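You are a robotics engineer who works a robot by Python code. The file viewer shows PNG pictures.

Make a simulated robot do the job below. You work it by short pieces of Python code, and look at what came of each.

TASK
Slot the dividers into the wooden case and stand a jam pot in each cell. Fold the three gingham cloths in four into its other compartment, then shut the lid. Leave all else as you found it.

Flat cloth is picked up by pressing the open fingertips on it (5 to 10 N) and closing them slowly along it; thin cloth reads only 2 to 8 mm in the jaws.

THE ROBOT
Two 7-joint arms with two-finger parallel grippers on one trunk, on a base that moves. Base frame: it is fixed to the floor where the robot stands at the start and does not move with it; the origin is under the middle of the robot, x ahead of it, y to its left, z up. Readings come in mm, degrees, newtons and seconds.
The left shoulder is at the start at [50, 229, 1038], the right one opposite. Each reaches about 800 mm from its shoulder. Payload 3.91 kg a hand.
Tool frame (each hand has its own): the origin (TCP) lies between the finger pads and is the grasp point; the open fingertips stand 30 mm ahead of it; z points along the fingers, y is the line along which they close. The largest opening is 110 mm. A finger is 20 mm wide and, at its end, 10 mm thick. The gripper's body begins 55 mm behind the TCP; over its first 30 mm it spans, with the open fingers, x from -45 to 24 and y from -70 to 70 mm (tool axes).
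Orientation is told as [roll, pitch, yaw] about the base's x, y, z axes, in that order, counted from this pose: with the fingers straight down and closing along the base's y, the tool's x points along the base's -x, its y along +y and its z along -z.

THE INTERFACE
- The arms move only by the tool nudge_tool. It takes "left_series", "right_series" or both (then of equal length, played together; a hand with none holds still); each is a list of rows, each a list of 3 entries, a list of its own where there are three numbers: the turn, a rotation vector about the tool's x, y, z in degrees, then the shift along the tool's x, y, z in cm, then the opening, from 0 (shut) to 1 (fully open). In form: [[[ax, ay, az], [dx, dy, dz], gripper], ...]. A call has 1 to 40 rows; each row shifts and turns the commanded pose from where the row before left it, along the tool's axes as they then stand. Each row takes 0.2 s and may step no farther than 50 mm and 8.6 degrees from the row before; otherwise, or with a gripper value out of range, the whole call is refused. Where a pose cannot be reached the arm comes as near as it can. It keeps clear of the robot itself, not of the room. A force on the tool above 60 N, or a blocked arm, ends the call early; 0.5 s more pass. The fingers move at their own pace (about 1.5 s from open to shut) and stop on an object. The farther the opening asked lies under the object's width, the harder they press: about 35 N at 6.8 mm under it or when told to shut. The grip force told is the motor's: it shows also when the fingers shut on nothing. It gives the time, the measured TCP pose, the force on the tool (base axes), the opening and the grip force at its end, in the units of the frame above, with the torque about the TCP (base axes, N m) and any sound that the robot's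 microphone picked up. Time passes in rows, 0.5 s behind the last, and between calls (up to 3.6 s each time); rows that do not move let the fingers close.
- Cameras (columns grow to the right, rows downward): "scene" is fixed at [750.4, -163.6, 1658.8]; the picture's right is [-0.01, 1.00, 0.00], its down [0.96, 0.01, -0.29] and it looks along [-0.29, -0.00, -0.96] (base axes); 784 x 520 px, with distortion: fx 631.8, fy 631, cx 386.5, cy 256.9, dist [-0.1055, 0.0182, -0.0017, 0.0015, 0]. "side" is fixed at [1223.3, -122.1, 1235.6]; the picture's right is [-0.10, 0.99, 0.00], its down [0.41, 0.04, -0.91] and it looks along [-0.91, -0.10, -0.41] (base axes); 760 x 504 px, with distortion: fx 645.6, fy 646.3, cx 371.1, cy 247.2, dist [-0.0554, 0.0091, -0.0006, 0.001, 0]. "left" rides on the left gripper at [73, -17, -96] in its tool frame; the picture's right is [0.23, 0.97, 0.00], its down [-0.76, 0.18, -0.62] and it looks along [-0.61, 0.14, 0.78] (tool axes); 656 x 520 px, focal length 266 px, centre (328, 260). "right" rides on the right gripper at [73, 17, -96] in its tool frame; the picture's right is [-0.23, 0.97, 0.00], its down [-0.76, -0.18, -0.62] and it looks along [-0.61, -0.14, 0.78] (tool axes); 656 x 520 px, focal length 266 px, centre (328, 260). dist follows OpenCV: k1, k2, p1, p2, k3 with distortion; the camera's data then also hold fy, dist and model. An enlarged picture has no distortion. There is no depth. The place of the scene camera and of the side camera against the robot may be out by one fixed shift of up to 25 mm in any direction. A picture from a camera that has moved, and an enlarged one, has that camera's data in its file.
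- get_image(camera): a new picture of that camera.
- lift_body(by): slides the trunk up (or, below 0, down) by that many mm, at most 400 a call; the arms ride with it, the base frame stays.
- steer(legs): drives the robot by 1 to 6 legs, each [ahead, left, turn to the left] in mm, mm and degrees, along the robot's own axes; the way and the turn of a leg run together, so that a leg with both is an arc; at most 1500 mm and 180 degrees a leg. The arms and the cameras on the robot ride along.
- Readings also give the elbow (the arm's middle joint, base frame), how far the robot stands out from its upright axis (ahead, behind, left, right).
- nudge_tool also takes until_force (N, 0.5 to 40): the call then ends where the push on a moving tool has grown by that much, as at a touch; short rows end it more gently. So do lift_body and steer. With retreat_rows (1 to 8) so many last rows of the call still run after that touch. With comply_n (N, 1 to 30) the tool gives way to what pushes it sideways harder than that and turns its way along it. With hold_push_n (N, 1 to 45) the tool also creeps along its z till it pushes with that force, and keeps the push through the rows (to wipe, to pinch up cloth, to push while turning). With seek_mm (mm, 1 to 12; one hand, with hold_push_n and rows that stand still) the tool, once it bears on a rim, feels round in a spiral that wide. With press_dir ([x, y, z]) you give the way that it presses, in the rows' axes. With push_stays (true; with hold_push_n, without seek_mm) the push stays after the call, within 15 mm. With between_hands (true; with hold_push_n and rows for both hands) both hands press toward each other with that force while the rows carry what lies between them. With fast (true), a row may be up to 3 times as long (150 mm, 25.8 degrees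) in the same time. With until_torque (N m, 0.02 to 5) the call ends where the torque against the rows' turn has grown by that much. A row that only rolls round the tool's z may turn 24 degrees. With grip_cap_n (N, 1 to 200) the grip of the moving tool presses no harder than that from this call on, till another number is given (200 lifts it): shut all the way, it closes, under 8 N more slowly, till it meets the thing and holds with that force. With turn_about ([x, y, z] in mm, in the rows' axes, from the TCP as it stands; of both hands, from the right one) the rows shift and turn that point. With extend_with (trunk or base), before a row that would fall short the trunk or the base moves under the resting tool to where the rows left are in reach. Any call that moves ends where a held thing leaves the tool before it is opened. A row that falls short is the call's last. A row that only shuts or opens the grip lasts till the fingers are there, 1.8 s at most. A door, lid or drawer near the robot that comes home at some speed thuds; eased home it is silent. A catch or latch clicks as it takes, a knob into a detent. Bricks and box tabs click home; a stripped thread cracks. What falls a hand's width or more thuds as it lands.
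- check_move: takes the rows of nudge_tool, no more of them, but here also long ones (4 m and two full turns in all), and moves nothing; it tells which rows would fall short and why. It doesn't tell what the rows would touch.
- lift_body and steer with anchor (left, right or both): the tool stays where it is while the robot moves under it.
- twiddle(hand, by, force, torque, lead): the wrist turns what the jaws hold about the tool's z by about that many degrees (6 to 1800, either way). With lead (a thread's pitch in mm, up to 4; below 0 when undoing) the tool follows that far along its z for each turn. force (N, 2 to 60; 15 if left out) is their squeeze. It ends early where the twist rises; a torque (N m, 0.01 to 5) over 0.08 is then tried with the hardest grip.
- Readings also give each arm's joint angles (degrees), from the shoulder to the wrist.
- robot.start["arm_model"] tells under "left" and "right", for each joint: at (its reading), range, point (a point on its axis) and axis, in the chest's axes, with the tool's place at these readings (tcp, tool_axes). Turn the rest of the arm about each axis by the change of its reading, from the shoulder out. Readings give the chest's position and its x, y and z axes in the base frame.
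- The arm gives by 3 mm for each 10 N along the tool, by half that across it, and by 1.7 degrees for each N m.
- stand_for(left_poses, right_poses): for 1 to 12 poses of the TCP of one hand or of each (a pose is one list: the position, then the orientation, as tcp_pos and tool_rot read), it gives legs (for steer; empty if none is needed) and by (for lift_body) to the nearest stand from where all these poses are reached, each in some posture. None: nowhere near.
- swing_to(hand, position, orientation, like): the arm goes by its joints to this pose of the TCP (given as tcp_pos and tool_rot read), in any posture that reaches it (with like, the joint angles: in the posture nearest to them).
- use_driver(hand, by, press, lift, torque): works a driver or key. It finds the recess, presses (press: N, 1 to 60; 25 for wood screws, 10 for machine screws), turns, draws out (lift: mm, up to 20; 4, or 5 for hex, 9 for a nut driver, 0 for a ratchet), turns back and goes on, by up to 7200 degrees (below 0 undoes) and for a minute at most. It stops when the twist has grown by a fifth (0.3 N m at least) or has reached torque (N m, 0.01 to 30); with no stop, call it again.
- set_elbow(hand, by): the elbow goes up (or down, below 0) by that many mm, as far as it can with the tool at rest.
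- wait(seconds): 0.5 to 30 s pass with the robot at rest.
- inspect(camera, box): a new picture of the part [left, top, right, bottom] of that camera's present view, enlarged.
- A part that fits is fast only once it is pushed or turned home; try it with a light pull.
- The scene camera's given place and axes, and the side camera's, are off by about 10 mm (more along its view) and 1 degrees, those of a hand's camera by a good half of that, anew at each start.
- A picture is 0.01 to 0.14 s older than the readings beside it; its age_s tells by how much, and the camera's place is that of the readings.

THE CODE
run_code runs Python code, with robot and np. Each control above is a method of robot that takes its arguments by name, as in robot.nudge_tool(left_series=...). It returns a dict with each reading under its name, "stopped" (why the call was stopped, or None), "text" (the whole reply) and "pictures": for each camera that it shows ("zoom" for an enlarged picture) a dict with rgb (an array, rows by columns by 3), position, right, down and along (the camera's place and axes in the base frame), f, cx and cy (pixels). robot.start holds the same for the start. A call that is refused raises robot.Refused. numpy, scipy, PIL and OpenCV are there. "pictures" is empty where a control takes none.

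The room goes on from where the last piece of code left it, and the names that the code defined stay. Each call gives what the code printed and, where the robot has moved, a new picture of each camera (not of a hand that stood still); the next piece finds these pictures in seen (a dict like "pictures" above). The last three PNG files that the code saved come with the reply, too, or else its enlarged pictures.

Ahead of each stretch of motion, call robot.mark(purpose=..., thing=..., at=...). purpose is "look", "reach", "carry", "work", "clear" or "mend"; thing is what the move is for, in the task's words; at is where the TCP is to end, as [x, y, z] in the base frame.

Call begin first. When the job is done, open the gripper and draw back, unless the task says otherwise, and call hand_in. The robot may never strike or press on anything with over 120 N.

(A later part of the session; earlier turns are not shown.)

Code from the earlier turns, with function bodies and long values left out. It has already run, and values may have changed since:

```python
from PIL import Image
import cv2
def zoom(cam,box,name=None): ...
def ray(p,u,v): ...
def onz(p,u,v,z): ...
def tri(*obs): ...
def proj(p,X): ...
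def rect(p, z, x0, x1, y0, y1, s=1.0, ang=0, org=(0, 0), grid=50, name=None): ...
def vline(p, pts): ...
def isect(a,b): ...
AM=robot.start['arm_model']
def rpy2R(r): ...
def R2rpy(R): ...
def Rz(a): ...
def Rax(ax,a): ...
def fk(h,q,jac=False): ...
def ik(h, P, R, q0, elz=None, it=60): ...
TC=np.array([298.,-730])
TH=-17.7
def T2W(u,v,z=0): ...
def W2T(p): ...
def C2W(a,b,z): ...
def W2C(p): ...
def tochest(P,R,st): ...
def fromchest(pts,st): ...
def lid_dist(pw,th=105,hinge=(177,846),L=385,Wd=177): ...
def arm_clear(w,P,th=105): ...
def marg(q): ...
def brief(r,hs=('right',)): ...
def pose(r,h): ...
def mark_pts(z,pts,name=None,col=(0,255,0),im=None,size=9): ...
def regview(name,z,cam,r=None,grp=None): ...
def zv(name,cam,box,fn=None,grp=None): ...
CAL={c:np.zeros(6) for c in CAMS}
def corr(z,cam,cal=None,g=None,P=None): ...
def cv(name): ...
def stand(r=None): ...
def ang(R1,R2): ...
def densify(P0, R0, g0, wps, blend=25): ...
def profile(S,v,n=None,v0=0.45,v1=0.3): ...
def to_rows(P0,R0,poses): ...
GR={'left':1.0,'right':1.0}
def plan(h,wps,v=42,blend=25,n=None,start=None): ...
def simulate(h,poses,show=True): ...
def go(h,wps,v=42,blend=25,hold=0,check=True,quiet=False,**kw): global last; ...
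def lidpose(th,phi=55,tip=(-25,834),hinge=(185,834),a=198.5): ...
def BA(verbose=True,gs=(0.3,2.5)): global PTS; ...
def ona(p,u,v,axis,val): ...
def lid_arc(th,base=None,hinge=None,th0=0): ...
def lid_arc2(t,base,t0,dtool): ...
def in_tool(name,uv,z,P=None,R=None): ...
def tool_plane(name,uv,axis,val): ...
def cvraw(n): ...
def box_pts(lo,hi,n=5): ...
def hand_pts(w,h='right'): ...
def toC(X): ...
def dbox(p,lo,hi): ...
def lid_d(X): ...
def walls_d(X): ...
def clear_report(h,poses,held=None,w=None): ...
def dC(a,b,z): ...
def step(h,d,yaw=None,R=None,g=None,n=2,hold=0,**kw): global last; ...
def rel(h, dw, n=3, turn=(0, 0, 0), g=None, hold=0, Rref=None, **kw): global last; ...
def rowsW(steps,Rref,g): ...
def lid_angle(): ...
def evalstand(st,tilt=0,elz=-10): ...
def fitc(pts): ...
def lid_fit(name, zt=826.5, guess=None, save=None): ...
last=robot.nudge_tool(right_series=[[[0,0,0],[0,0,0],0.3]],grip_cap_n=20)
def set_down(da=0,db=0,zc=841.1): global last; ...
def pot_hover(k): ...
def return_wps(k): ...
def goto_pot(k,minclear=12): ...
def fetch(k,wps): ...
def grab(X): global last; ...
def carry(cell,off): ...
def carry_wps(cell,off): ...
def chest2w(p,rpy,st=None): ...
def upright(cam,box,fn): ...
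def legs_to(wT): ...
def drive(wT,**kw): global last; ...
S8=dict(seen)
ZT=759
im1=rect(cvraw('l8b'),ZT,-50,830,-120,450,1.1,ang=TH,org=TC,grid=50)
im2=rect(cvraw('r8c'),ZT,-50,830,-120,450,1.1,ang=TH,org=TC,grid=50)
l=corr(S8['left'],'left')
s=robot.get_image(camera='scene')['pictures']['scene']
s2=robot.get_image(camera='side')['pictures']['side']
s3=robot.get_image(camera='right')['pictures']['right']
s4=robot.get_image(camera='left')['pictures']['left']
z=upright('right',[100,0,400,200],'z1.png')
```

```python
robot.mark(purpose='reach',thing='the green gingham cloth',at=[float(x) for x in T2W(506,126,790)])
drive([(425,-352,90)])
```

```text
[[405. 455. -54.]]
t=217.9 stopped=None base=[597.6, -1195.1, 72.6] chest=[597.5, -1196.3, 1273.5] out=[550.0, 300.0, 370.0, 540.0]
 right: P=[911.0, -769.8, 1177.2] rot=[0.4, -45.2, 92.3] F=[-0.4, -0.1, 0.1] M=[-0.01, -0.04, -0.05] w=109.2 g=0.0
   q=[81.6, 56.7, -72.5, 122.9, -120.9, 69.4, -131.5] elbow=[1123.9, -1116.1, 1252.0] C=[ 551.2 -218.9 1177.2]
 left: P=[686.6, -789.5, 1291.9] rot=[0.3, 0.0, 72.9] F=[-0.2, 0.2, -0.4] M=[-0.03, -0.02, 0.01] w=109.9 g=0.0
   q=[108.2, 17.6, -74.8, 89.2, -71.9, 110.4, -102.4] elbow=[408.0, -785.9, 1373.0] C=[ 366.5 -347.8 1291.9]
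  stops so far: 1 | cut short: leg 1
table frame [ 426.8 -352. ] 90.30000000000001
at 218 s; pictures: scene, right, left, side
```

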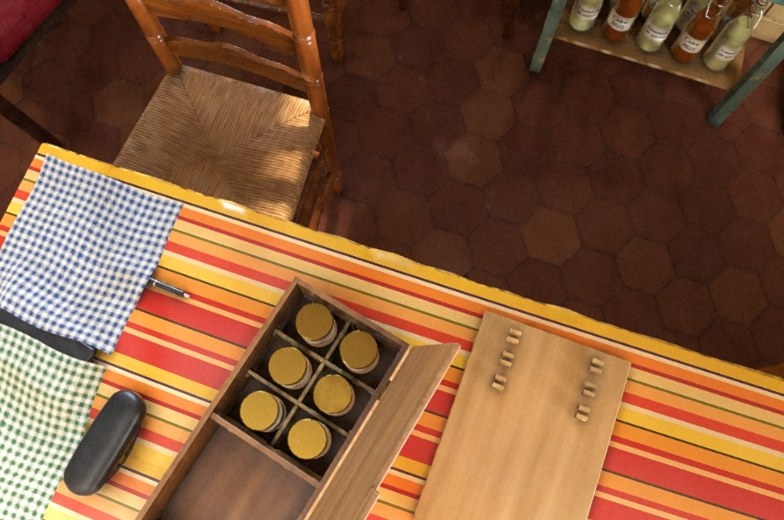

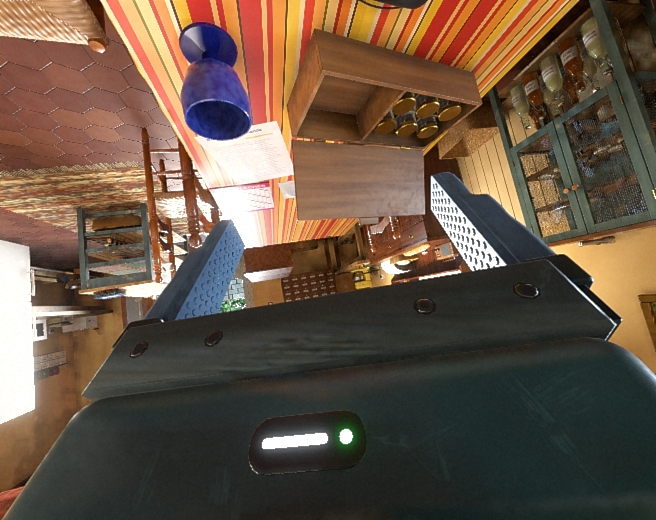

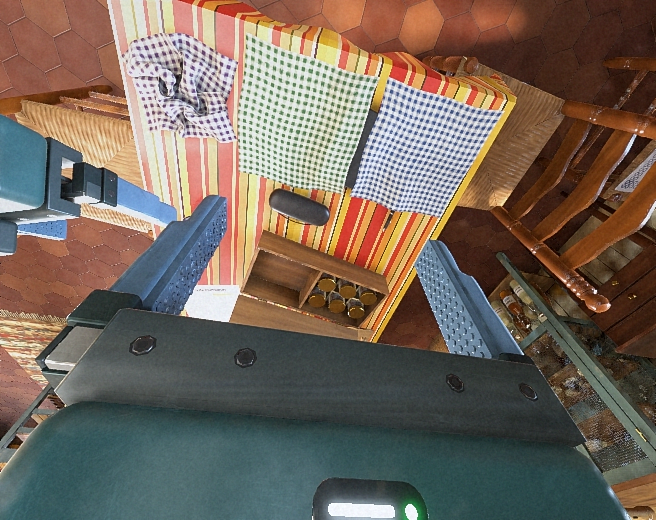

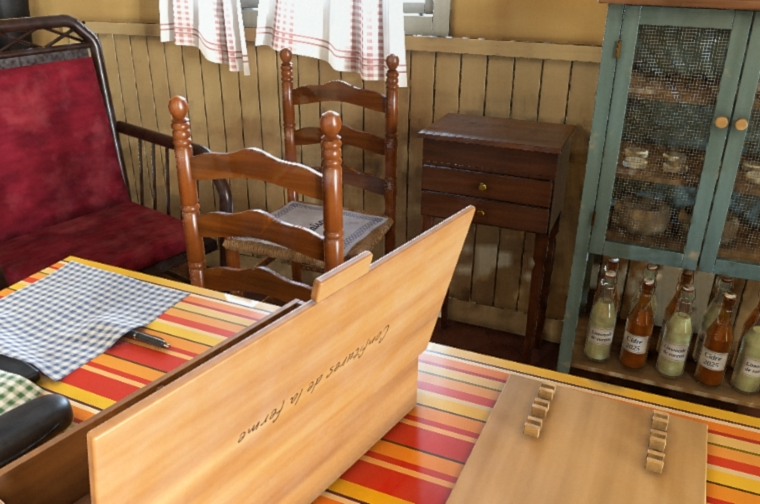

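```python
def topv(c,z,u0,u1,v0,v1,s=1.5,name=None,grid=50):
    # seen from the table's right end: up=+v, right=+u
    us=np.arange(u0,u1,1/s);vs=np.arange(v1,v0,-1/s);V,U=np.meshgrid(vs,us,indexing='ij')
    Rt=Rz(TH)[:2,:2];X=np.stack([TC[0]+Rt[0,0]*U+Rt[0,1]*V,TC[1]+Rt[1,0]*U+Rt[1,1]*V,np.full_like(U,z)],-1).reshape(-1,3)
    uv=proj(c,X);uv[(X-np.array(c['position']))@np.array(c['along'])<=1]=-10
    im=np.ascontiguousarray(cv2.remap(c['rgb'],uv[:,0].reshape(U.shape).astype(np.float32),uv[:,1].reshape(U.shape).astype(np.float32),cv2.INTER_CUBIC))
    if grid:
        for u in np.arange(np.ceil(u0/grid)*grid,u1,grid):
            cv2.putText(im,str(int(u)),(int((u-u0)*s)-12,12),0,0.4,(0,0,0),3);cv2.putText(im,str(int(u)),(int((u-u0)*s)-12,12),0,0.4,(255,255,255),1)
            for v in np.arange(np.ceil(v0/grid)*grid,v1,grid): cv2.drawMarker(im,(int((u-u0)*s),int((v1-v)*s)),(255,0,255),cv2.MARKER_CROSS,7,1)
        for v in np.arange(np.ceil(v0/grid)*grid,v1,grid):
            cv2.putText(im,str(int(v)),(2,int((v1-v)*s)+4),0,0.4,(0,0,0),3);cv2.putText(im,str(int(v)),(2,int((v1-v)*s)+4),0,0.4,(255,255,255),1)
    if name: Image.fromarray(im).save(name)
    return im
zv('Lg','left',[215,10,455,215]);zv('Lp','left',[115,20,255,155],'z2.png');zv('Lall','left',[100,0,540,350]);zv('Lb','left',[330,60,530,240])
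topv(cvraw('Lall'),760,-20,820,-60,620,1.2,'m1.png')
topv(cvraw('Lg'),760,230,620,-40,300,2.2,'m2.png')
print(CAL)
```

```text
{'scene': array([ -0.1,  -0.5,  -0.5,   0.9,   7.4, -12.2]), 'side': array([-0.4, -0.4, -0.1, -3.4,  6.9, -6.7]), 'right': array([ 0.4,  0.5,  0.1, -2.9,  6.7, -2.7]), 'left': array([ 0.8, -0.1,  0.1, -0.5, -4.5, -2. ])}
at 218 s; pictures: z2.png, m1.png, m2.png
```

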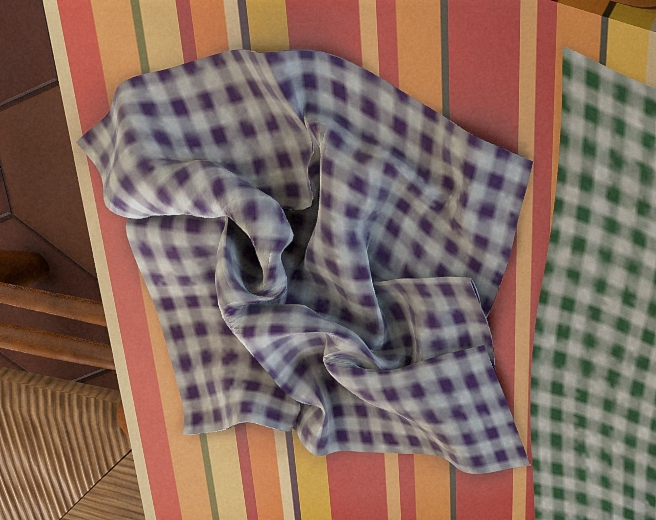

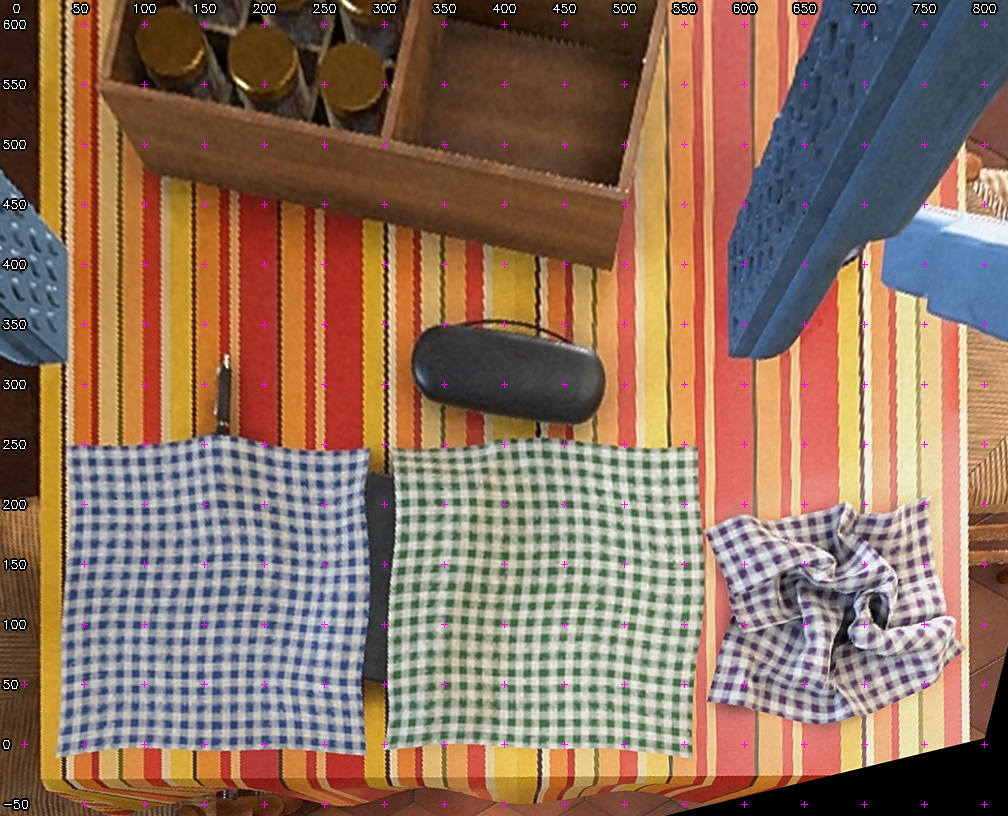

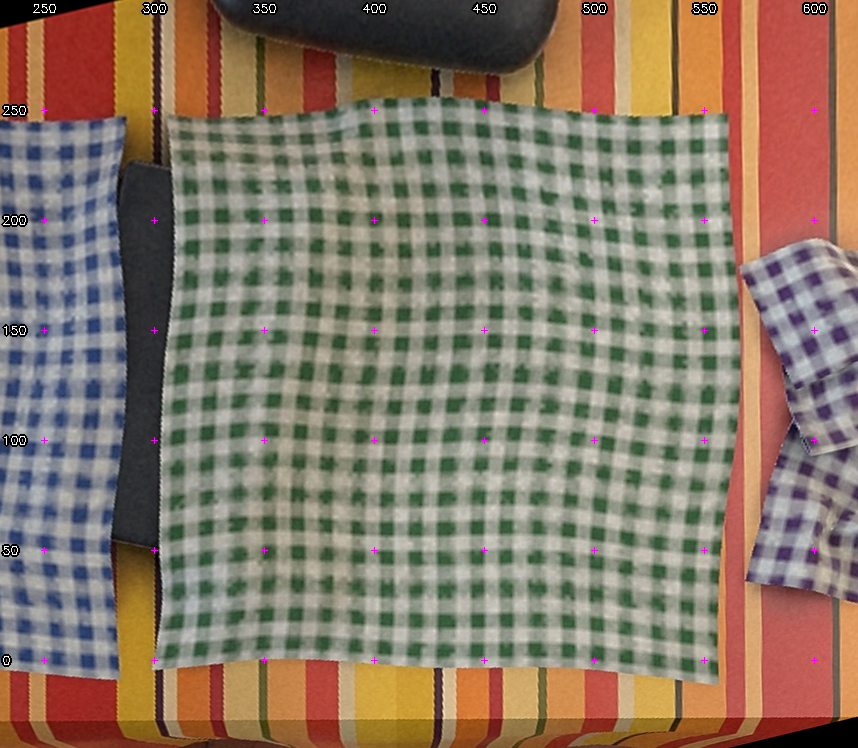

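```python
zobl=z
zv('Sg','scene',[0,280,200,520],'z1.png');zv('Dg','side',[0,300,200,460],'z2.png')
topv(corr(zobl,'right'),760,230,620,-40,300,2.2,'m2.png')
```

```text
at 218 s; pictures: z1.png, z2.png, m2.png
```

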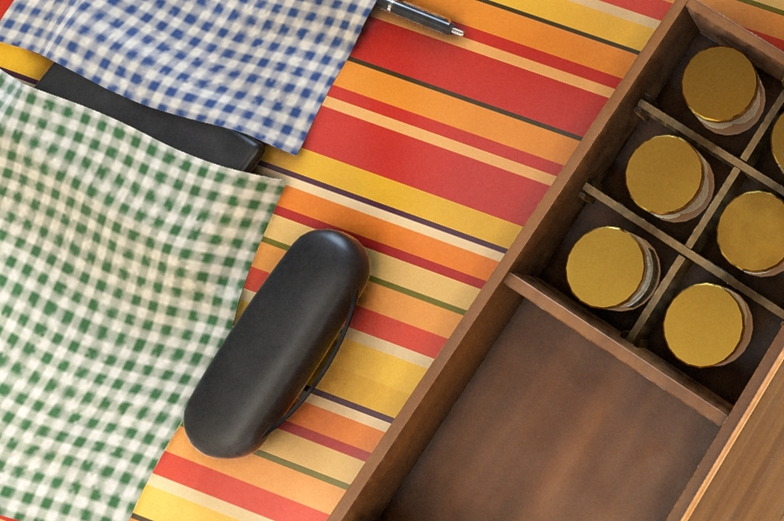

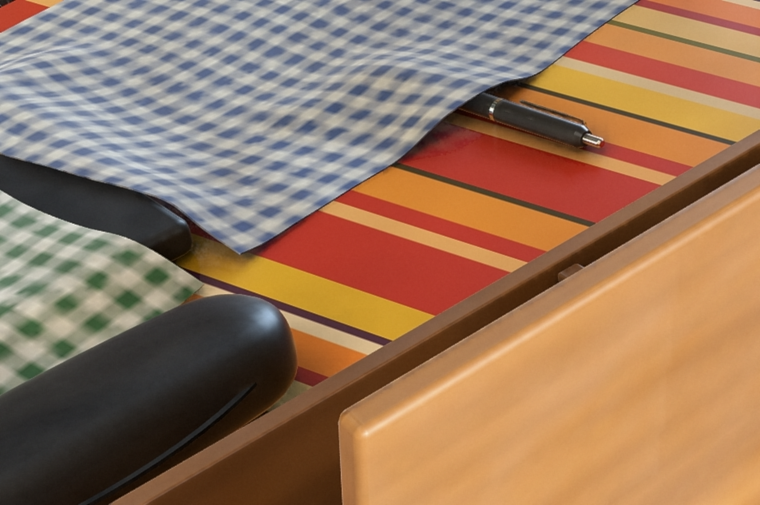

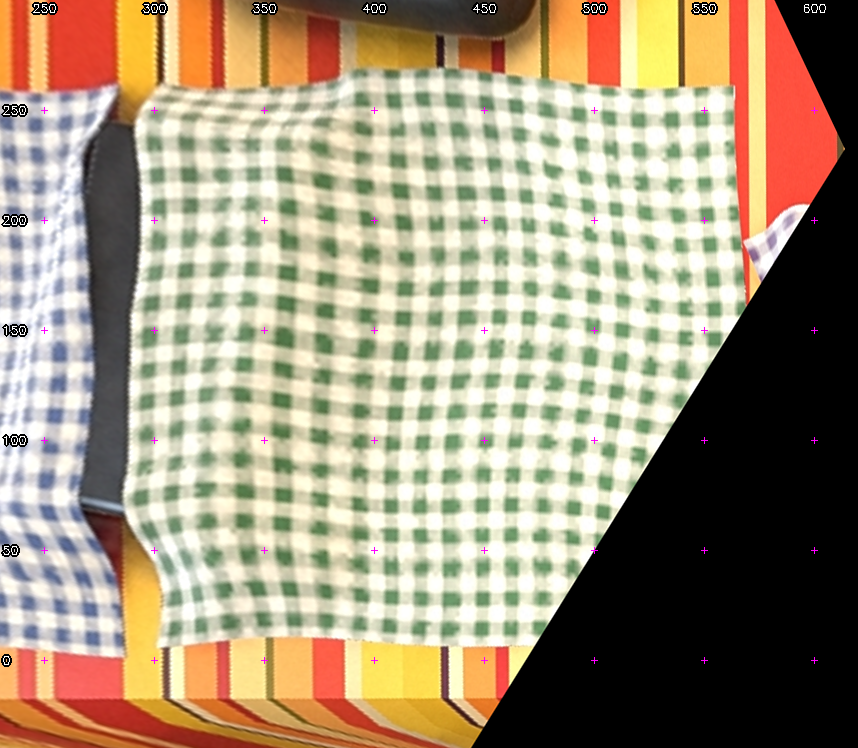

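```python
def RT(yaw,tilt=0,side=0):
    # yaw about the tool axis (0: camera toward -v), tilt>0: fingers point toward +v, side>0: fingers point toward +u
    return Rz(TH+90)@Rax([0,1,0],-tilt)@Rax([1,0,0],-side)@rpy2R([0,0,yaw])
print(Rz(-TH)@RT(90,20,0),Rz(-TH)@RT(90,0,20))
def plan2(wL,wR,v=42,blend=25,n=None):
    n=n or max(len(plan('left',wL,v,blend)[0]),len(plan('right',wR,v,blend)[0]))
    rl,pl=plan('left',wL,v,blend,n);rr,pr=plan('right',wR,v,blend,n);return rl,rr,pl,pr
def gap(pl,pr):
    from scipy.spatial import cKDTree
    return [int(cKDTree(a[0]+hand_pts(a[2]*110,'left')@a[1].T).query(b[0]+hand_pts(b[2]*110,'right')@b[1].T)[0].min()) for a,b in zip(pl,pr)]
DZ=205;G0=0.42
wL=[(T2W(275,90,1230),RT(90),0.8),(T2W(315,110,1150),RT(180),0.6),(T2W(370,122,895+DZ),RT(270),G0)]
wR=[(T2W(610,140,1160),RT(-80,15),0.8),(T2W(575,130,1130),RT(-180),0.6),(T2W(518,122,895+DZ),RT(-270),G0)]
rl,rr,pl,pr=plan2(wL,wR);print(len(rl),len(rr));print(gap(pl,pr))
oL=simulate('left',pl);oR=simulate('right',pr)
print(robot.check_move(left_series=rl[:40],right_series=rr[:40])['text'])
```

```text
[[ 1.  -0.   0. ]
 [-0.  -0.9  0.3]
 [-0.  -0.3 -0.9]] [[ 0.9 -0.   0.3]
 [-0.  -1.  -0. ]
 [ 0.3 -0.  -0.9]]
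41 41
[94, 101, 110, 118, 126, 126, 120, 117, 117, 109, 104, 105, 112, 120, 120, 115, 112, 112, 116, 123, 134, 147, 146, 140, 135, 134, 134, 127, 114, 103, 94, 87, 82, 79, 75, 69, 65, 62, 57, 54, 53]
sim end q [ 102.6   20.6 -103.8   89.9  -78.1   80.9  156.6] max err 0.0 0.0 elbow [ 394.2 -775.3 1333.5]
sim end q [  68.2   21.8  -57.4   93.8 -110.4  113.9  152.1] max err 0.0 0.0 elbow [1008.8 -982.4 1174.5]
every row is in reach
at 218 s; pictures: scene, side
```

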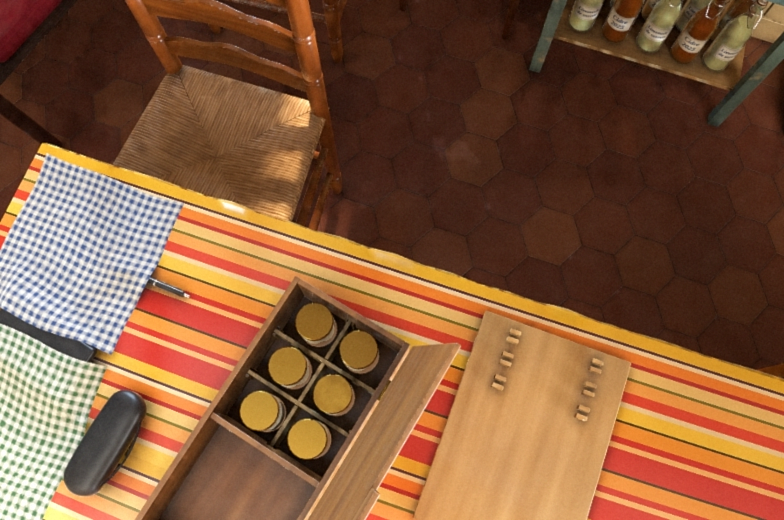

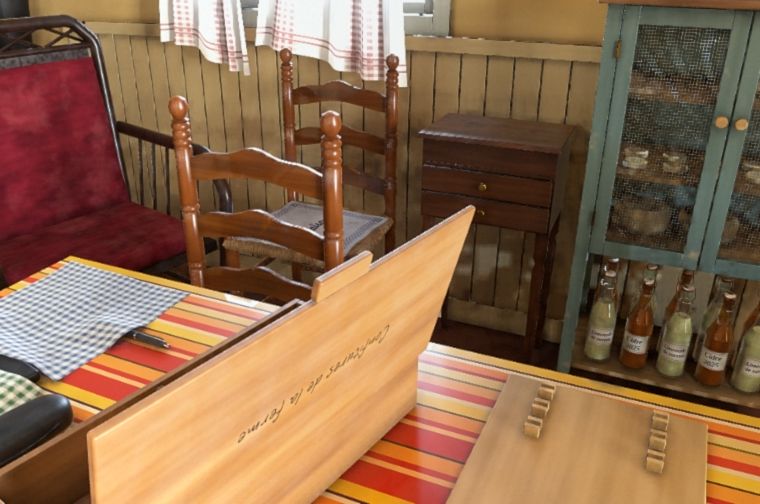

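```python
def simseq(h,q,st,P0,R0,wps,show=True):
    at,S=densify(P0,R0,0,[(w[0],w[1],0) for w in wps],0);out=[];k=0
    Ps=[np.array(P0)]+[w[0] for w in wps];Rs=[R0]+[w[1] for w in wps]
    for i in range(len(wps)):
        at,S=densify(Ps[i],Rs[i],0,[(Ps[i+1],Rs[i+1],0)],0);e=0
        for t in np.linspace(0,S,int(S/30)+2)[1:]:
            p,r,g=at(t);q,ep,er,pts=ik(h,*tochest(p,r,st),q);e=max(e,ep,er)
        if show: print(h,np.r_[W2T(Ps[i+1]),Ps[i+1][2]].round(),q.round(),'err',round(e,1),'elbow',np.r_[W2T(fromchest(pts,st)[3]),fromchest(pts,st)[3][2]].round())
    return q
st=list(stand());st[3]-=DZ
for h,o,u,y in (('left',oL,370,270),('right',oR,518,-270)):
    q=simseq(h,o[-1][0],st,T2W(u,122,895),RT(y),[(T2W(u,122,790),RT(y)),(T2W(u,160,920),RT(y,20)),(T2W(u,30,800),RT(y,40))])
    if h=='right': q=simseq(h,q,st,T2W(u,30,800),RT(y,40),[(T2W(u,60,900),RT(y,10)),(T2W(435,110,880),RT(180)),(T2W(435,110,790),RT(180)),(T2W(435,110,980),RT(180))])
```

```text
left [370. 122. 790.] [  93.   19. -110.   88.  -86.   71.  158.] err 0.0 elbow [ 115.   -5. 1076.]
left [370. 160. 920.] [ 108.   22. -107.   97.  -94.   73.  165.] err 0.0 elbow [  98.  -22. 1152.]
left [370.  30. 800.] [  48.   27.  -75.  128. -160.  103.  168.] err 8.1 elbow [ 73. -89. 883.]
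right [518. 122. 790.] [  59.   23.  -63.   91. -119.  102.  149.] err 0.0 elbow [760. -47. 925.]
right [518. 160. 920.] [  70.   24.  -60.  100. -124.  105.  152.] err 0.0 elbow [767. -25. 981.]
right [518.  30. 800.] [  47.   35.  -72.  132. -158.  100.  167.] err 8.4 elbow [ 817. -103.  893.]
right [518.  60. 900.] [  67.   28.  -60.  116. -112.  112.  166.] err 0.0 elbow [785. -39. 966.]
right [435. 110. 880.] [  76.   13.  -72.   88. -104.  104.   71.] err 0.0 elbow [ 705.   -3. 1002.]
right [435. 110. 790.] [  69.   13.  -77.   85. -111.   95.   69.] err 0.0 elbow [708. -15. 961.]
right [435. 110. 980.] [ 86.  10. -66.  85. -97. 113.  72.] err 0.0 elbow [ 692.    6. 1055.]
at 218 s; pictures: none, as the robot has not moved
```

```python
for DZ in (155,120):
  wL=[(T2W(275,90,1230),RT(90),0.8),(T2W(315,110,1150),RT(180),0.6),(T2W(370,122,895+DZ),RT(270),G0)]
  wR=[(T2W(610,140,1160),RT(-80,15),0.8),(T2W(575,130,1120),RT(-180),0.6),(T2W(518,122,895+DZ),RT(-270),G0)]
  rl,rr,pl,pr=plan2(wL,wR,n=40);oL=simulate('left',pl);oR=simulate('right',pr)
  st=list(stand());st[3]-=DZ
  for h,o,u,y in (('left',oL,370,270),('right',oR,518,-270)):
    q=simseq(h,o[-1][0],st,T2W(u,122,895),RT(y),[(T2W(u,122,790),RT(y)),(T2W(u,180,920),RT(y,15)),(T2W(u,50,800),RT(y,28))])
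print(max(np.linalg.norm(r[0]) for r in rl+rr))
```

```text
sim end q [  97.2   20.2 -105.7   89.6  -82.9   76.9  157.4] max err 0.1 0.0 elbow [ 397.7 -771.1 1305.5]
sim end q [  59.6   20.5  -54.5   93.5 -119.3  112.6  148.3] max err 0.0 0.0 elbow [ 998.1 -995.6 1133.7]
left [370. 122. 790.] [  87.   17. -111.   84.  -91.   67.  157.] err 0.0 elbow [ 122.   -4. 1095.]
left [370. 180. 920.] [ 101.   19. -107.   88.  -94.   71.  159.] err 0.0 elbow [ 112.  -10. 1167.]
left [370.  50. 800.] [  49.   27.  -78.  118. -154.   95.  170.] err 0.0 elbow [ 75. -88. 933.]
right [518. 122. 790.] [  51.   21.  -60.   88. -127.  100.  144.] err 0.0 elbow [750. -65. 941.]
right [518. 180. 920.] [  64.   21.  -56.   91. -129.  104.  144.] err 0.0 elbow [748. -31. 997.]
right [518.  50. 800.] [  42.   32.  -70.  122. -157.   95.  164.] err 0.0 elbow [ 805. -116.  920.]
sim end q [  93.4   19.6 -107.    88.5  -86.3   74.2  157.6] max err 0.1 0.0 elbow [ 401.1 -769.8 1285.2]
sim end q [  56.1   20.8  -55.9   92.4 -122.4  108.9  146.7] max err 0.0 0.0 elbow [  996.5 -1005.   1118.1]
left [370. 122. 790.] [  83.   16. -112.   80.  -93.   65.  156.] err 0.0 elbow [ 129.   -5. 1108.]
left [370. 180. 920.] [  97.   19. -109.   87.  -97.   69.  160.] err 0.0 elbow [ 115.   -7. 1183.]
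left [370.  50. 800.] [  46.   27.  -80.  114. -158.   90.  171.] err 0.0 elbow [ 75. -97. 957.]
right [518. 122. 790.] [  48.   20.  -61.   85. -130.   96.  142.] err 0.0 elbow [746. -73. 963.]
right [518. 180. 920.] [  60.   21.  -57.   91. -132.  100.  144.] err 0.0 elbow [ 749.  -40. 1015.]
right [518.  50. 800.] [  38.   32.  -71.  118. -161.   90.  163.] err 0.0 elbow [ 804. -129.  942.]
7.654031134083201
at 218 s; pictures: none, as the robot has not moved
```

```python
def brief2(r=None):
    r=r or last;b=r['robot x, y, heading']
    print(f"t={r['t']} stopped={r['stopped']} baseT={W2T(b).round(1)} hd={(b[2]-TH+180)%360-180:.1f} chestz={r['chest position'][2]}")
    for h in ('left','right'):
        P,R=pose(r,h);Rt=Rz(-TH)@R;tip=P+30*R[:,2]
        print(f" {h}: T={np.r_[W2T(P),P[2]].round(1)} tip={np.r_[W2T(tip),tip[2]].round(1)} z={Rt[:,2].round(3).tolist()} x={Rt[:,0].round(3).tolist()} F={(Rz(-TH)@r[h+'_force']).round(1)} w={r[h+'_grip_width']} g={r[h+'_grasp_force']}\n    q={r[h+'_joint angles']} elb={np.r_[W2T(r[h+'_elbow']),r[h+'_elbow'][2]].round()}")
    ex=[l for l in r['text'].split('\n') if not any(l.startswith(k) for k in ('t:','left_','right_','trunk travel','robot x','stands out','chest '))]
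    if ex: print('  '+' | '.join(ex))
np.set_printoptions(precision=3,suppress=True)
def go2(wL,wR,v=42,blend=25,n=None,hold=0,check=True,quiet=False,**kw):
    global last
    rl,rr,pl,pr=plan2(wL,wR,v,blend,n)
    rl+=[[[0,0,0],[0,0,0],rl[-1][2]]]*hold;rr+=[[[0,0,0],[0,0,0],rr[-1][2]]]*hold
    if check:
        t=robot.check_move(left_series=rl[:40],right_series=rr[:40])['text']
        if 'every row is in reach' not in t: print('NOT MOVED:',t);return None
    for i in range(0,len(rl),40):
        last=robot.nudge_tool(left_series=rl[i:i+40],right_series=rr[i:i+40],**kw)
        if last['stopped']:break
    GR['left']=wL[-1][2];GR['right']=wR[-1][2]
    if not quiet: brief2()
    return last
DZ=185
wL=[(T2W(275,90,1230),RT(90),0.8),(T2W(315,110,1140),RT(180),0.6),(T2W(370,124,900+DZ),RT(270),G0)]
wR=[(T2W(610,140,1160),RT(-80,15),0.8),(T2W(575,130,1125),RT(-180),0.6),(T2W(518,124,900+DZ),RT(-270),G0)]
r=go2(wL,wR,n=38,grip_cap_n=200)
if r is not None and not r['stopped']:
    last=robot.lift_body(by=-DZ);brief2()
```

```text
t=225.9 stopped=None baseT=[ 426.7 -351.9] hd=90.3 chestz=1273.5
 left: T=[ 369.9  124.7 1085.5] tip=[ 369.9  124.7 1055.5] z=[-0.0, 0.002, -1.0] x=[-1.0, -0.005, 0.0] F=[-0.5  0.3  0.3] w=47.2 g=0.1
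    q=[113.6, 15.3, -121.9, 89.4, -65.1, 67.0, 152.5] elb=[ 131.  -22. 1385.]
 right: T=[ 518.7  124.  1084.9] tip=[ 518.7  123.9 1054.9] z=[0.002, -0.003, -1.0] x=[1.0, 0.002, 0.002] F=[ 0.3 -0.1  0.1] w=47.6 g=0.1
    q=[82.2, 27.3, -79.4, 93.1, -96.4, 97.5, 154.9] elb=[ 780.  -20. 1239.]
  left joints allow a turn about the tool's z of: [330.0, -30.0] | right joints allow a turn about the tool's z of: [20.0, -320.0] | stops so far: 1
t=228.8 stopped=None baseT=[ 426.7 -351.9] hd=90.3 chestz=1088.8
 left: T=[370.1 124.3 901.5] tip=[370.1 124.4 871.5] z=[-0.0, 0.002, -1.0] x=[-1.0, -0.002, 0.0] F=[-0.4 -0.1  0.7] w=47.2 g=0.0
    q=[113.7, 15.3, -122.0, 89.4, -64.9, 66.9, 152.4] elb=[ 131.  -22. 1201.]
 right: T=[518.4 123.8 901.5] tip=[518.5 123.7 871.5] z=[0.002, -0.002, -1.0] x=[1.0, 0.003, 0.002] F=[0.7 0.4 0.3] w=47.6 g=0.1
    q=[82.3, 27.3, -79.3, 93.1, -96.4, 97.6, 154.8] elb=[ 780.  -20. 1055.]
  stops so far: 1
at 229 s; pictures: scene, right, left, side
```

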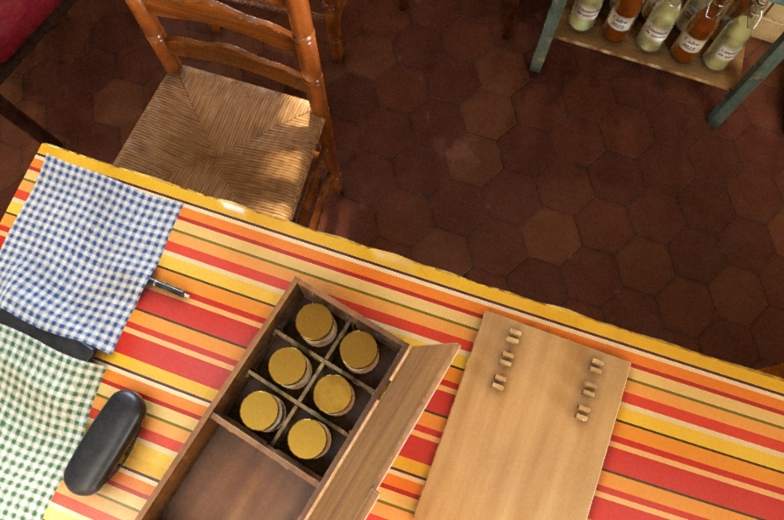

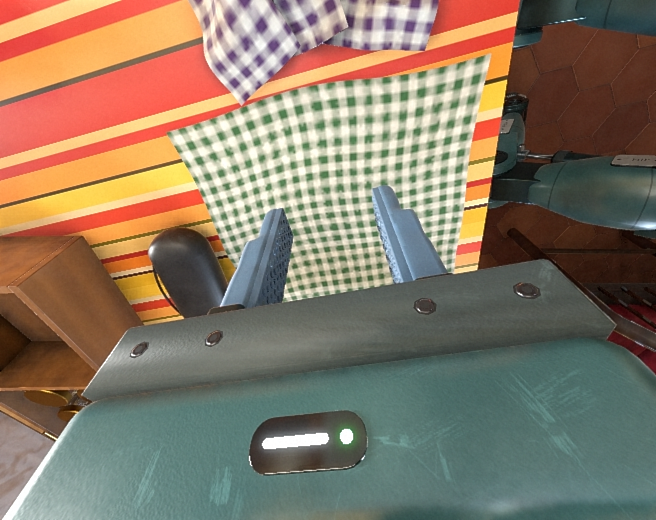

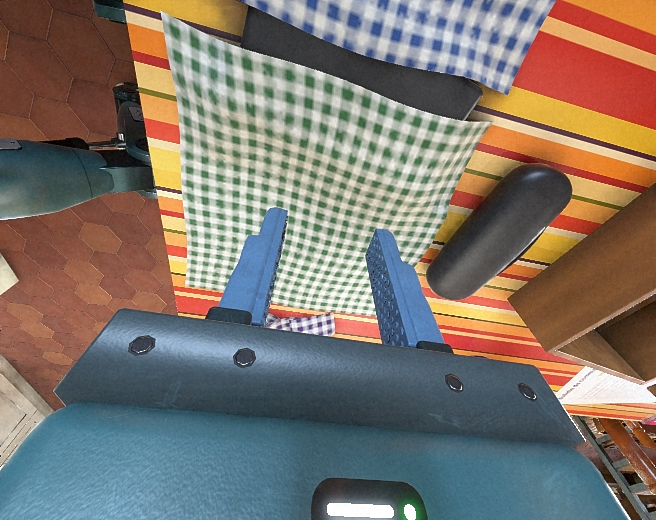

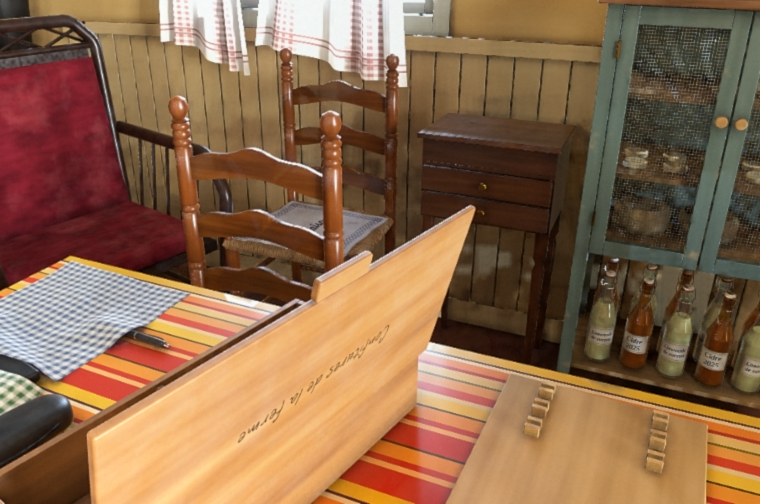

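```python
zv('R1','right',[140,20,520,320]);zv('L1','left',[140,0,520,320])
a=topv(cv('R1'),761,260,620,-40,300,1.6);b=topv(cv('L1'),761,260,620,-40,300,1.6)
Image.fromarray(np.hstack([b,a])).save('m1.png')
def tips(h,w=None):
    P,R=pose(last,h);w=last[h+'_grip_width'] if w is None else w
    return np.array([P+R@[x,s*(w/2+y),30] for s in(-1,1) for x in(-9,9) for y in (0,10)])
ims=[]
for h in ('left','right'):
    zv('t'+h,h,[240,160,440,300]);im=mark_pts(cv('t'+h),tips(h),col=(255,0,0));im=mark_pts(cvraw('t'+h),tips(h),im=im,col=(255,255,0));ims.append(im)
Image.fromarray(np.hstack(ims)).save('m2.png')
```

```text
at 229 s; pictures: m1.png, m2.png
```

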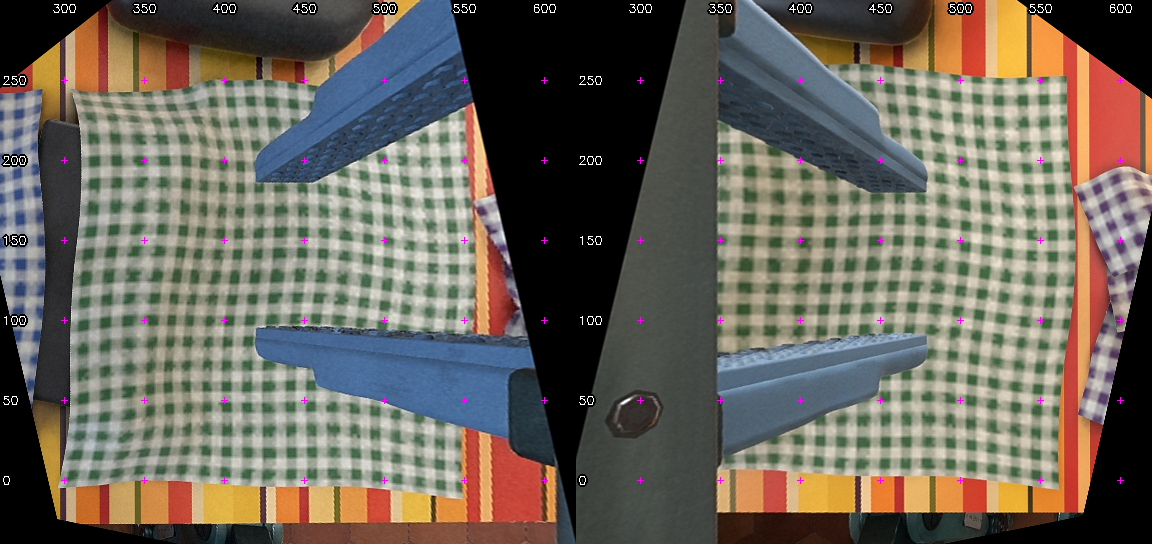

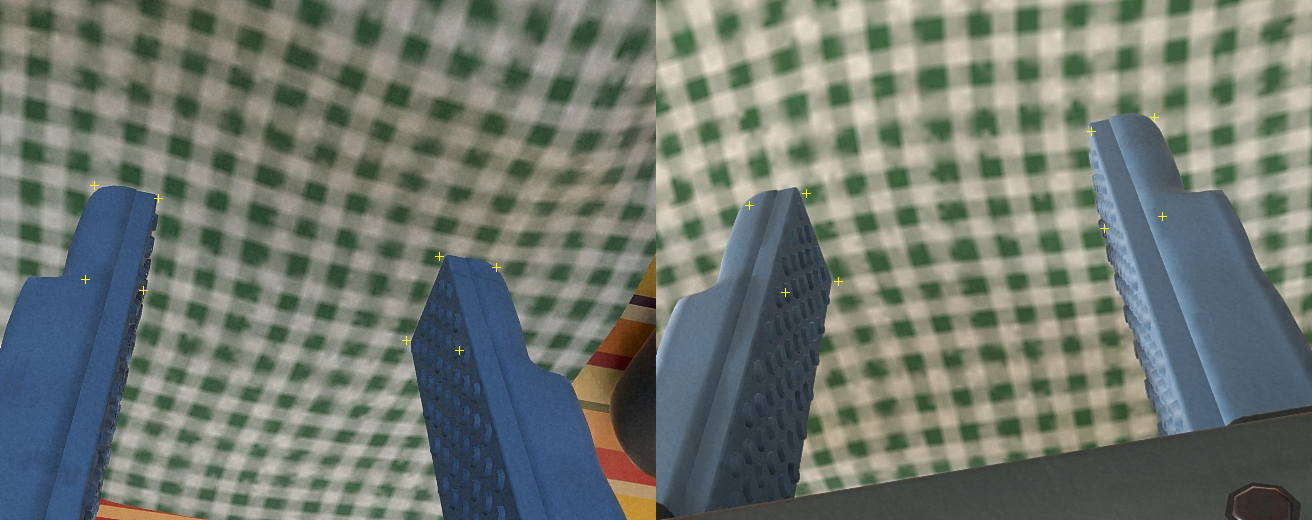

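```python
def still(g,n): return [[[0,0,0],[0,0,0],float(g)]]*n
robot.mark(purpose='reach',thing='the green gingham cloth',at=[float(x) for x in T2W(525,126,790)])
r=go2([(T2W(376,122.5,798),RT(270),G0)],[(T2W(525,126,798),RT(-270),G0)],v=32)
if r is not None and not r['stopped']:
    last=robot.nudge_tool(left_series=still(G0,7),right_series=still(G0,7),hold_push_n=7);brief2()
```

```text
t=230.3 stopped=None baseT=[ 426.7 -351.9] hd=90.3 chestz=1088.8
 left: T=[375.8 122.9 797.9] tip=[375.8 122.9 767.9] z=[-0.0, 0.002, -1.0] x=[-1.0, -0.002, 0.0] F=[-0.2 -0.4  0.8] w=47.2 g=0.1
    q=[102.7, 11.2, -127.4, 86.0, -72.4, 57.2, 155.2] elb=[ 152.   -2. 1145.]
 right: T=[524.8 126.  796.2] tip=[524.9 126.  766.2] z=[0.002, -0.002, -1.0] x=[1.0, -0.003, 0.002] F=[0.3 0.1 0. ] w=47.6 g=0.2
    q=[72.7, 27.5, -84.7, 89.8, -105.2, 87.4, 152.4] elb=[ 780.  -30. 1006.]
  left joints allow a turn about the tool's z of: [330.0, -20.0] | right joints allow a turn about the tool's z of: [20.0, -320.0] | stops so far: 1
t=232.5 stopped=None baseT=[ 426.7 -351.9] hd=90.3 chestz=1088.8
 left: T=[376.3 122.3 787.8] tip=[376.4 122.1 757.8] z=[0.003, -0.005, -1.0] x=[-1.0, 0.002, -0.003] F=[ 0.4 -0.5  5. ] w=47.2 g=0.1
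    q=[101.4, 10.9, -127.6, 85.0, -72.7, 56.6, 154.7] elb=[ 153.   -0. 1138.]
 right: T=[524.2 126.5 790.3] tip=[524.1 126.6 760.3] z=[-0.003, 0.005, -1.0] x=[1.0, -0.002, -0.003] F=[1.  1.2 5.5] w=44.4 g=0.0
    q=[72.0, 27.5, -84.9, 89.6, -106.0, 86.4, 152.3] elb=[ 780.  -31. 1003.]
  left joints allow a turn about the tool's z of: [330.0, -20.0] | right joints allow a turn about the tool's z of: [20.0, -320.0] | stops so far: 1
at 233 s; pictures: scene, right, left, side
```

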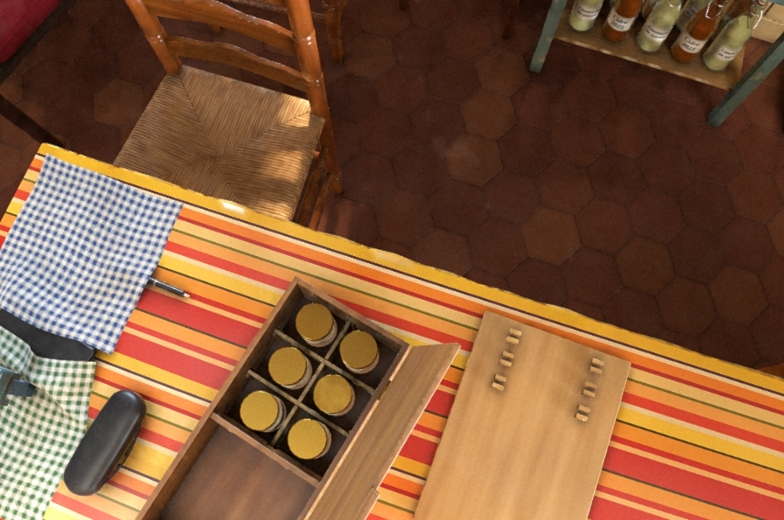

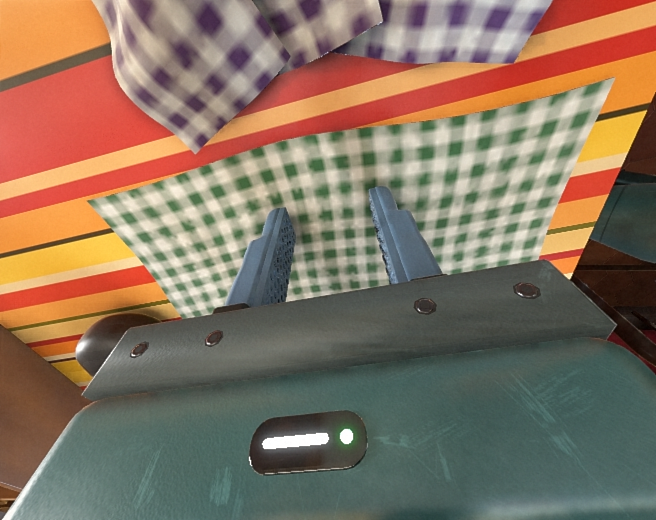

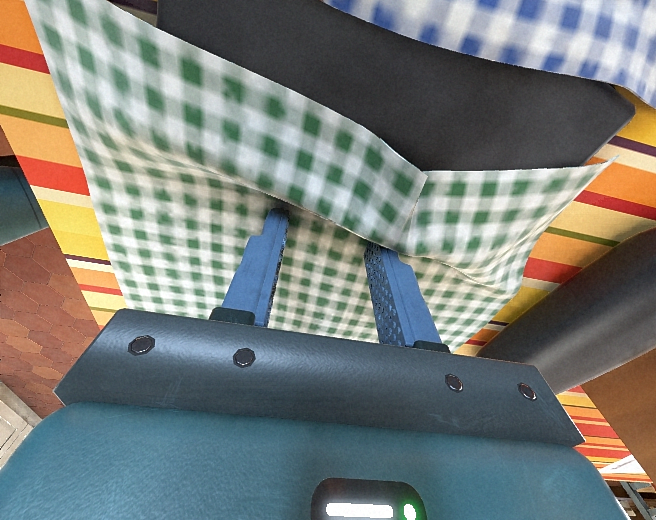

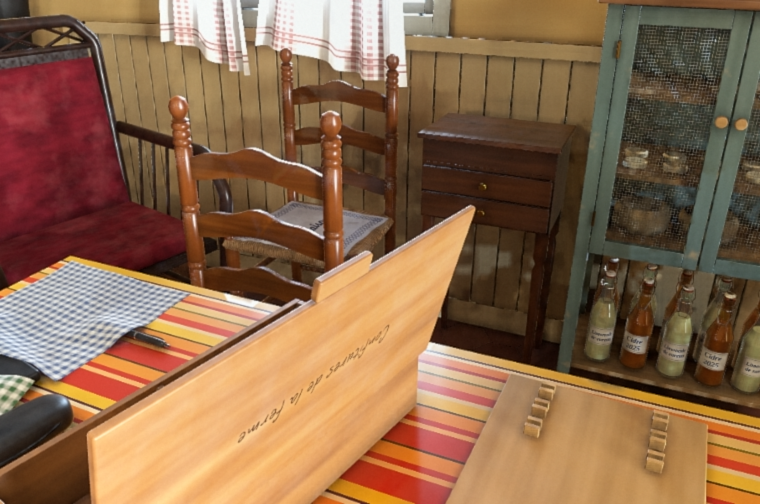

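```python
def closing(g0,n=10,hold=2): return [[[0,0,0],[0,0,0],float(g0*(1-(i+1)/n))] for i in range(n)]+still(0,hold)
robot.mark(purpose='work',thing='the green gingham cloth',at=[float(x) for x in T2W(525,126,790)])
last=robot.nudge_tool(left_series=still(G0,1)+closing(G0),right_series=still(G0,1)+closing(G0),hold_push_n=7);GR['left']=GR['right']=0;brief2()
```

```text
t=237.3 stopped=None baseT=[ 426.7 -351.9] hd=90.3 chestz=1089.0
 left: T=[376.8 122.  787.7] tip=[376.9 121.9 757.7] z=[0.002, -0.003, -1.0] x=[-1.0, -0.0, -0.002] F=[ 1.8 -1.8  9. ] w=1.8 g=34.8
    q=[101.3, 10.8, -127.6, 85.0, -72.8, 56.6, 154.9] elb=[ 154.   -0. 1137.]
 right: T=[523.9 126.4 790.3] tip=[523.6 126.6 760.3] z=[-0.01, 0.009, -1.0] x=[1.0, -0.002, -0.01] F=[-0.9  0.3  6.3] w=1.8 g=34.5
    q=[71.9, 27.7, -84.7, 89.8, -106.1, 86.0, 152.3] elb=[ 782.  -32. 1002.]
  left joints allow a turn about the tool's z of: [330.0, -20.0] | right joints allow a turn about the tool's z of: [20.0, -320.0] | stops so far: 1
at 237 s; pictures: scene, right, left, side
```

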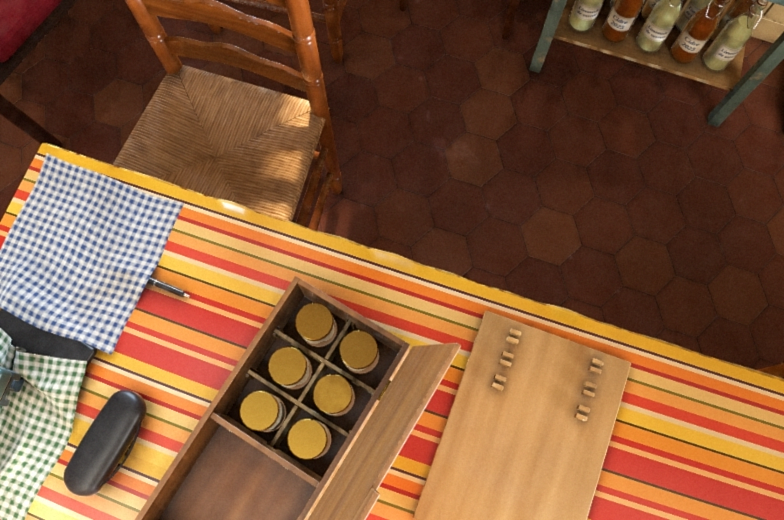

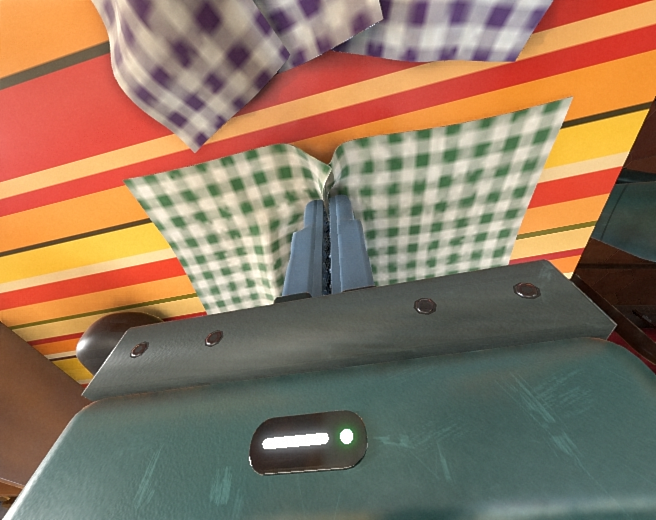

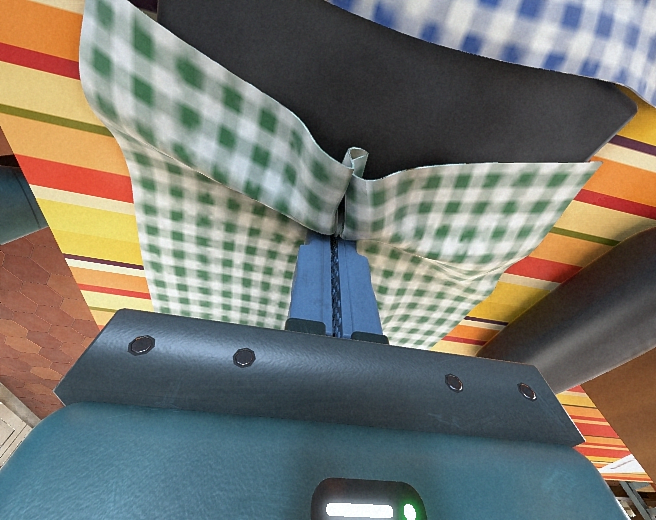

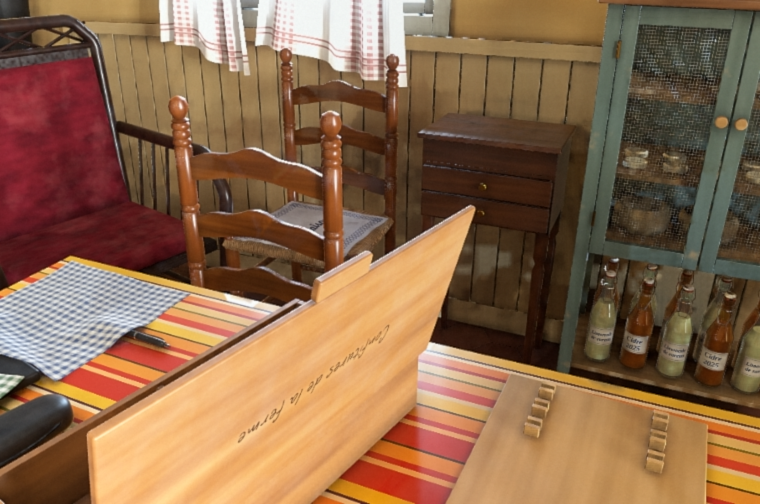

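```python
def tipP(u,v,z,R): return T2W(u,v,z)-30*R[:,2]
def wp(u,v,z,yaw,tilt=0,g=0,side=0):
    R=RT(yaw,tilt,side);return (tipP(u,v,z,R),R,g)
robot.mark(purpose='work',thing='the green gingham cloth',at=[float(x) for x in T2W(528,185,925)])
r=go2([wp(379,135,835,270,3),wp(381,188,892,270,12)],[wp(526,139,837.5,-270,3),wp(528,192,894.5,-270,12)],v=24,blend=35)
```

```text
t=239.5 stopped=None baseT=[ 426.7 -351.9] hd=90.3 chestz=1088.9
 left: T=[380.5 181.7 917.9] tip=[380.5 187.9 888.6] z=[0.002, 0.208, -0.978] x=[-1.0, 0.002, -0.002] F=[0.3 0.1 0.1] w=1.8 g=35.4
    q=[114.1, 12.1, -122.3, 83.2, -72.8, 62.6, 153.1] elb=[ 148.  -20. 1205.]
 right: T=[527.4 186.9 919.7] tip=[527.7 192.8 890.3] z=[0.007, 0.196, -0.981] x=[1.0, -0.002, 0.007] F=[-0.3  0.2 -0.2] w=1.8 g=35.2
    q=[84.5, 26.2, -79.1, 86.8, -105.4, 92.8, 149.2] elb=[ 773.  -15. 1065.]
  left joints allow a turn about the tool's z of: [320.0, -20.0] | right joints allow a turn about the tool's z of: [20.0, -320.0] | stops so far: 1
at 240 s; pictures: scene, right, left, side
```

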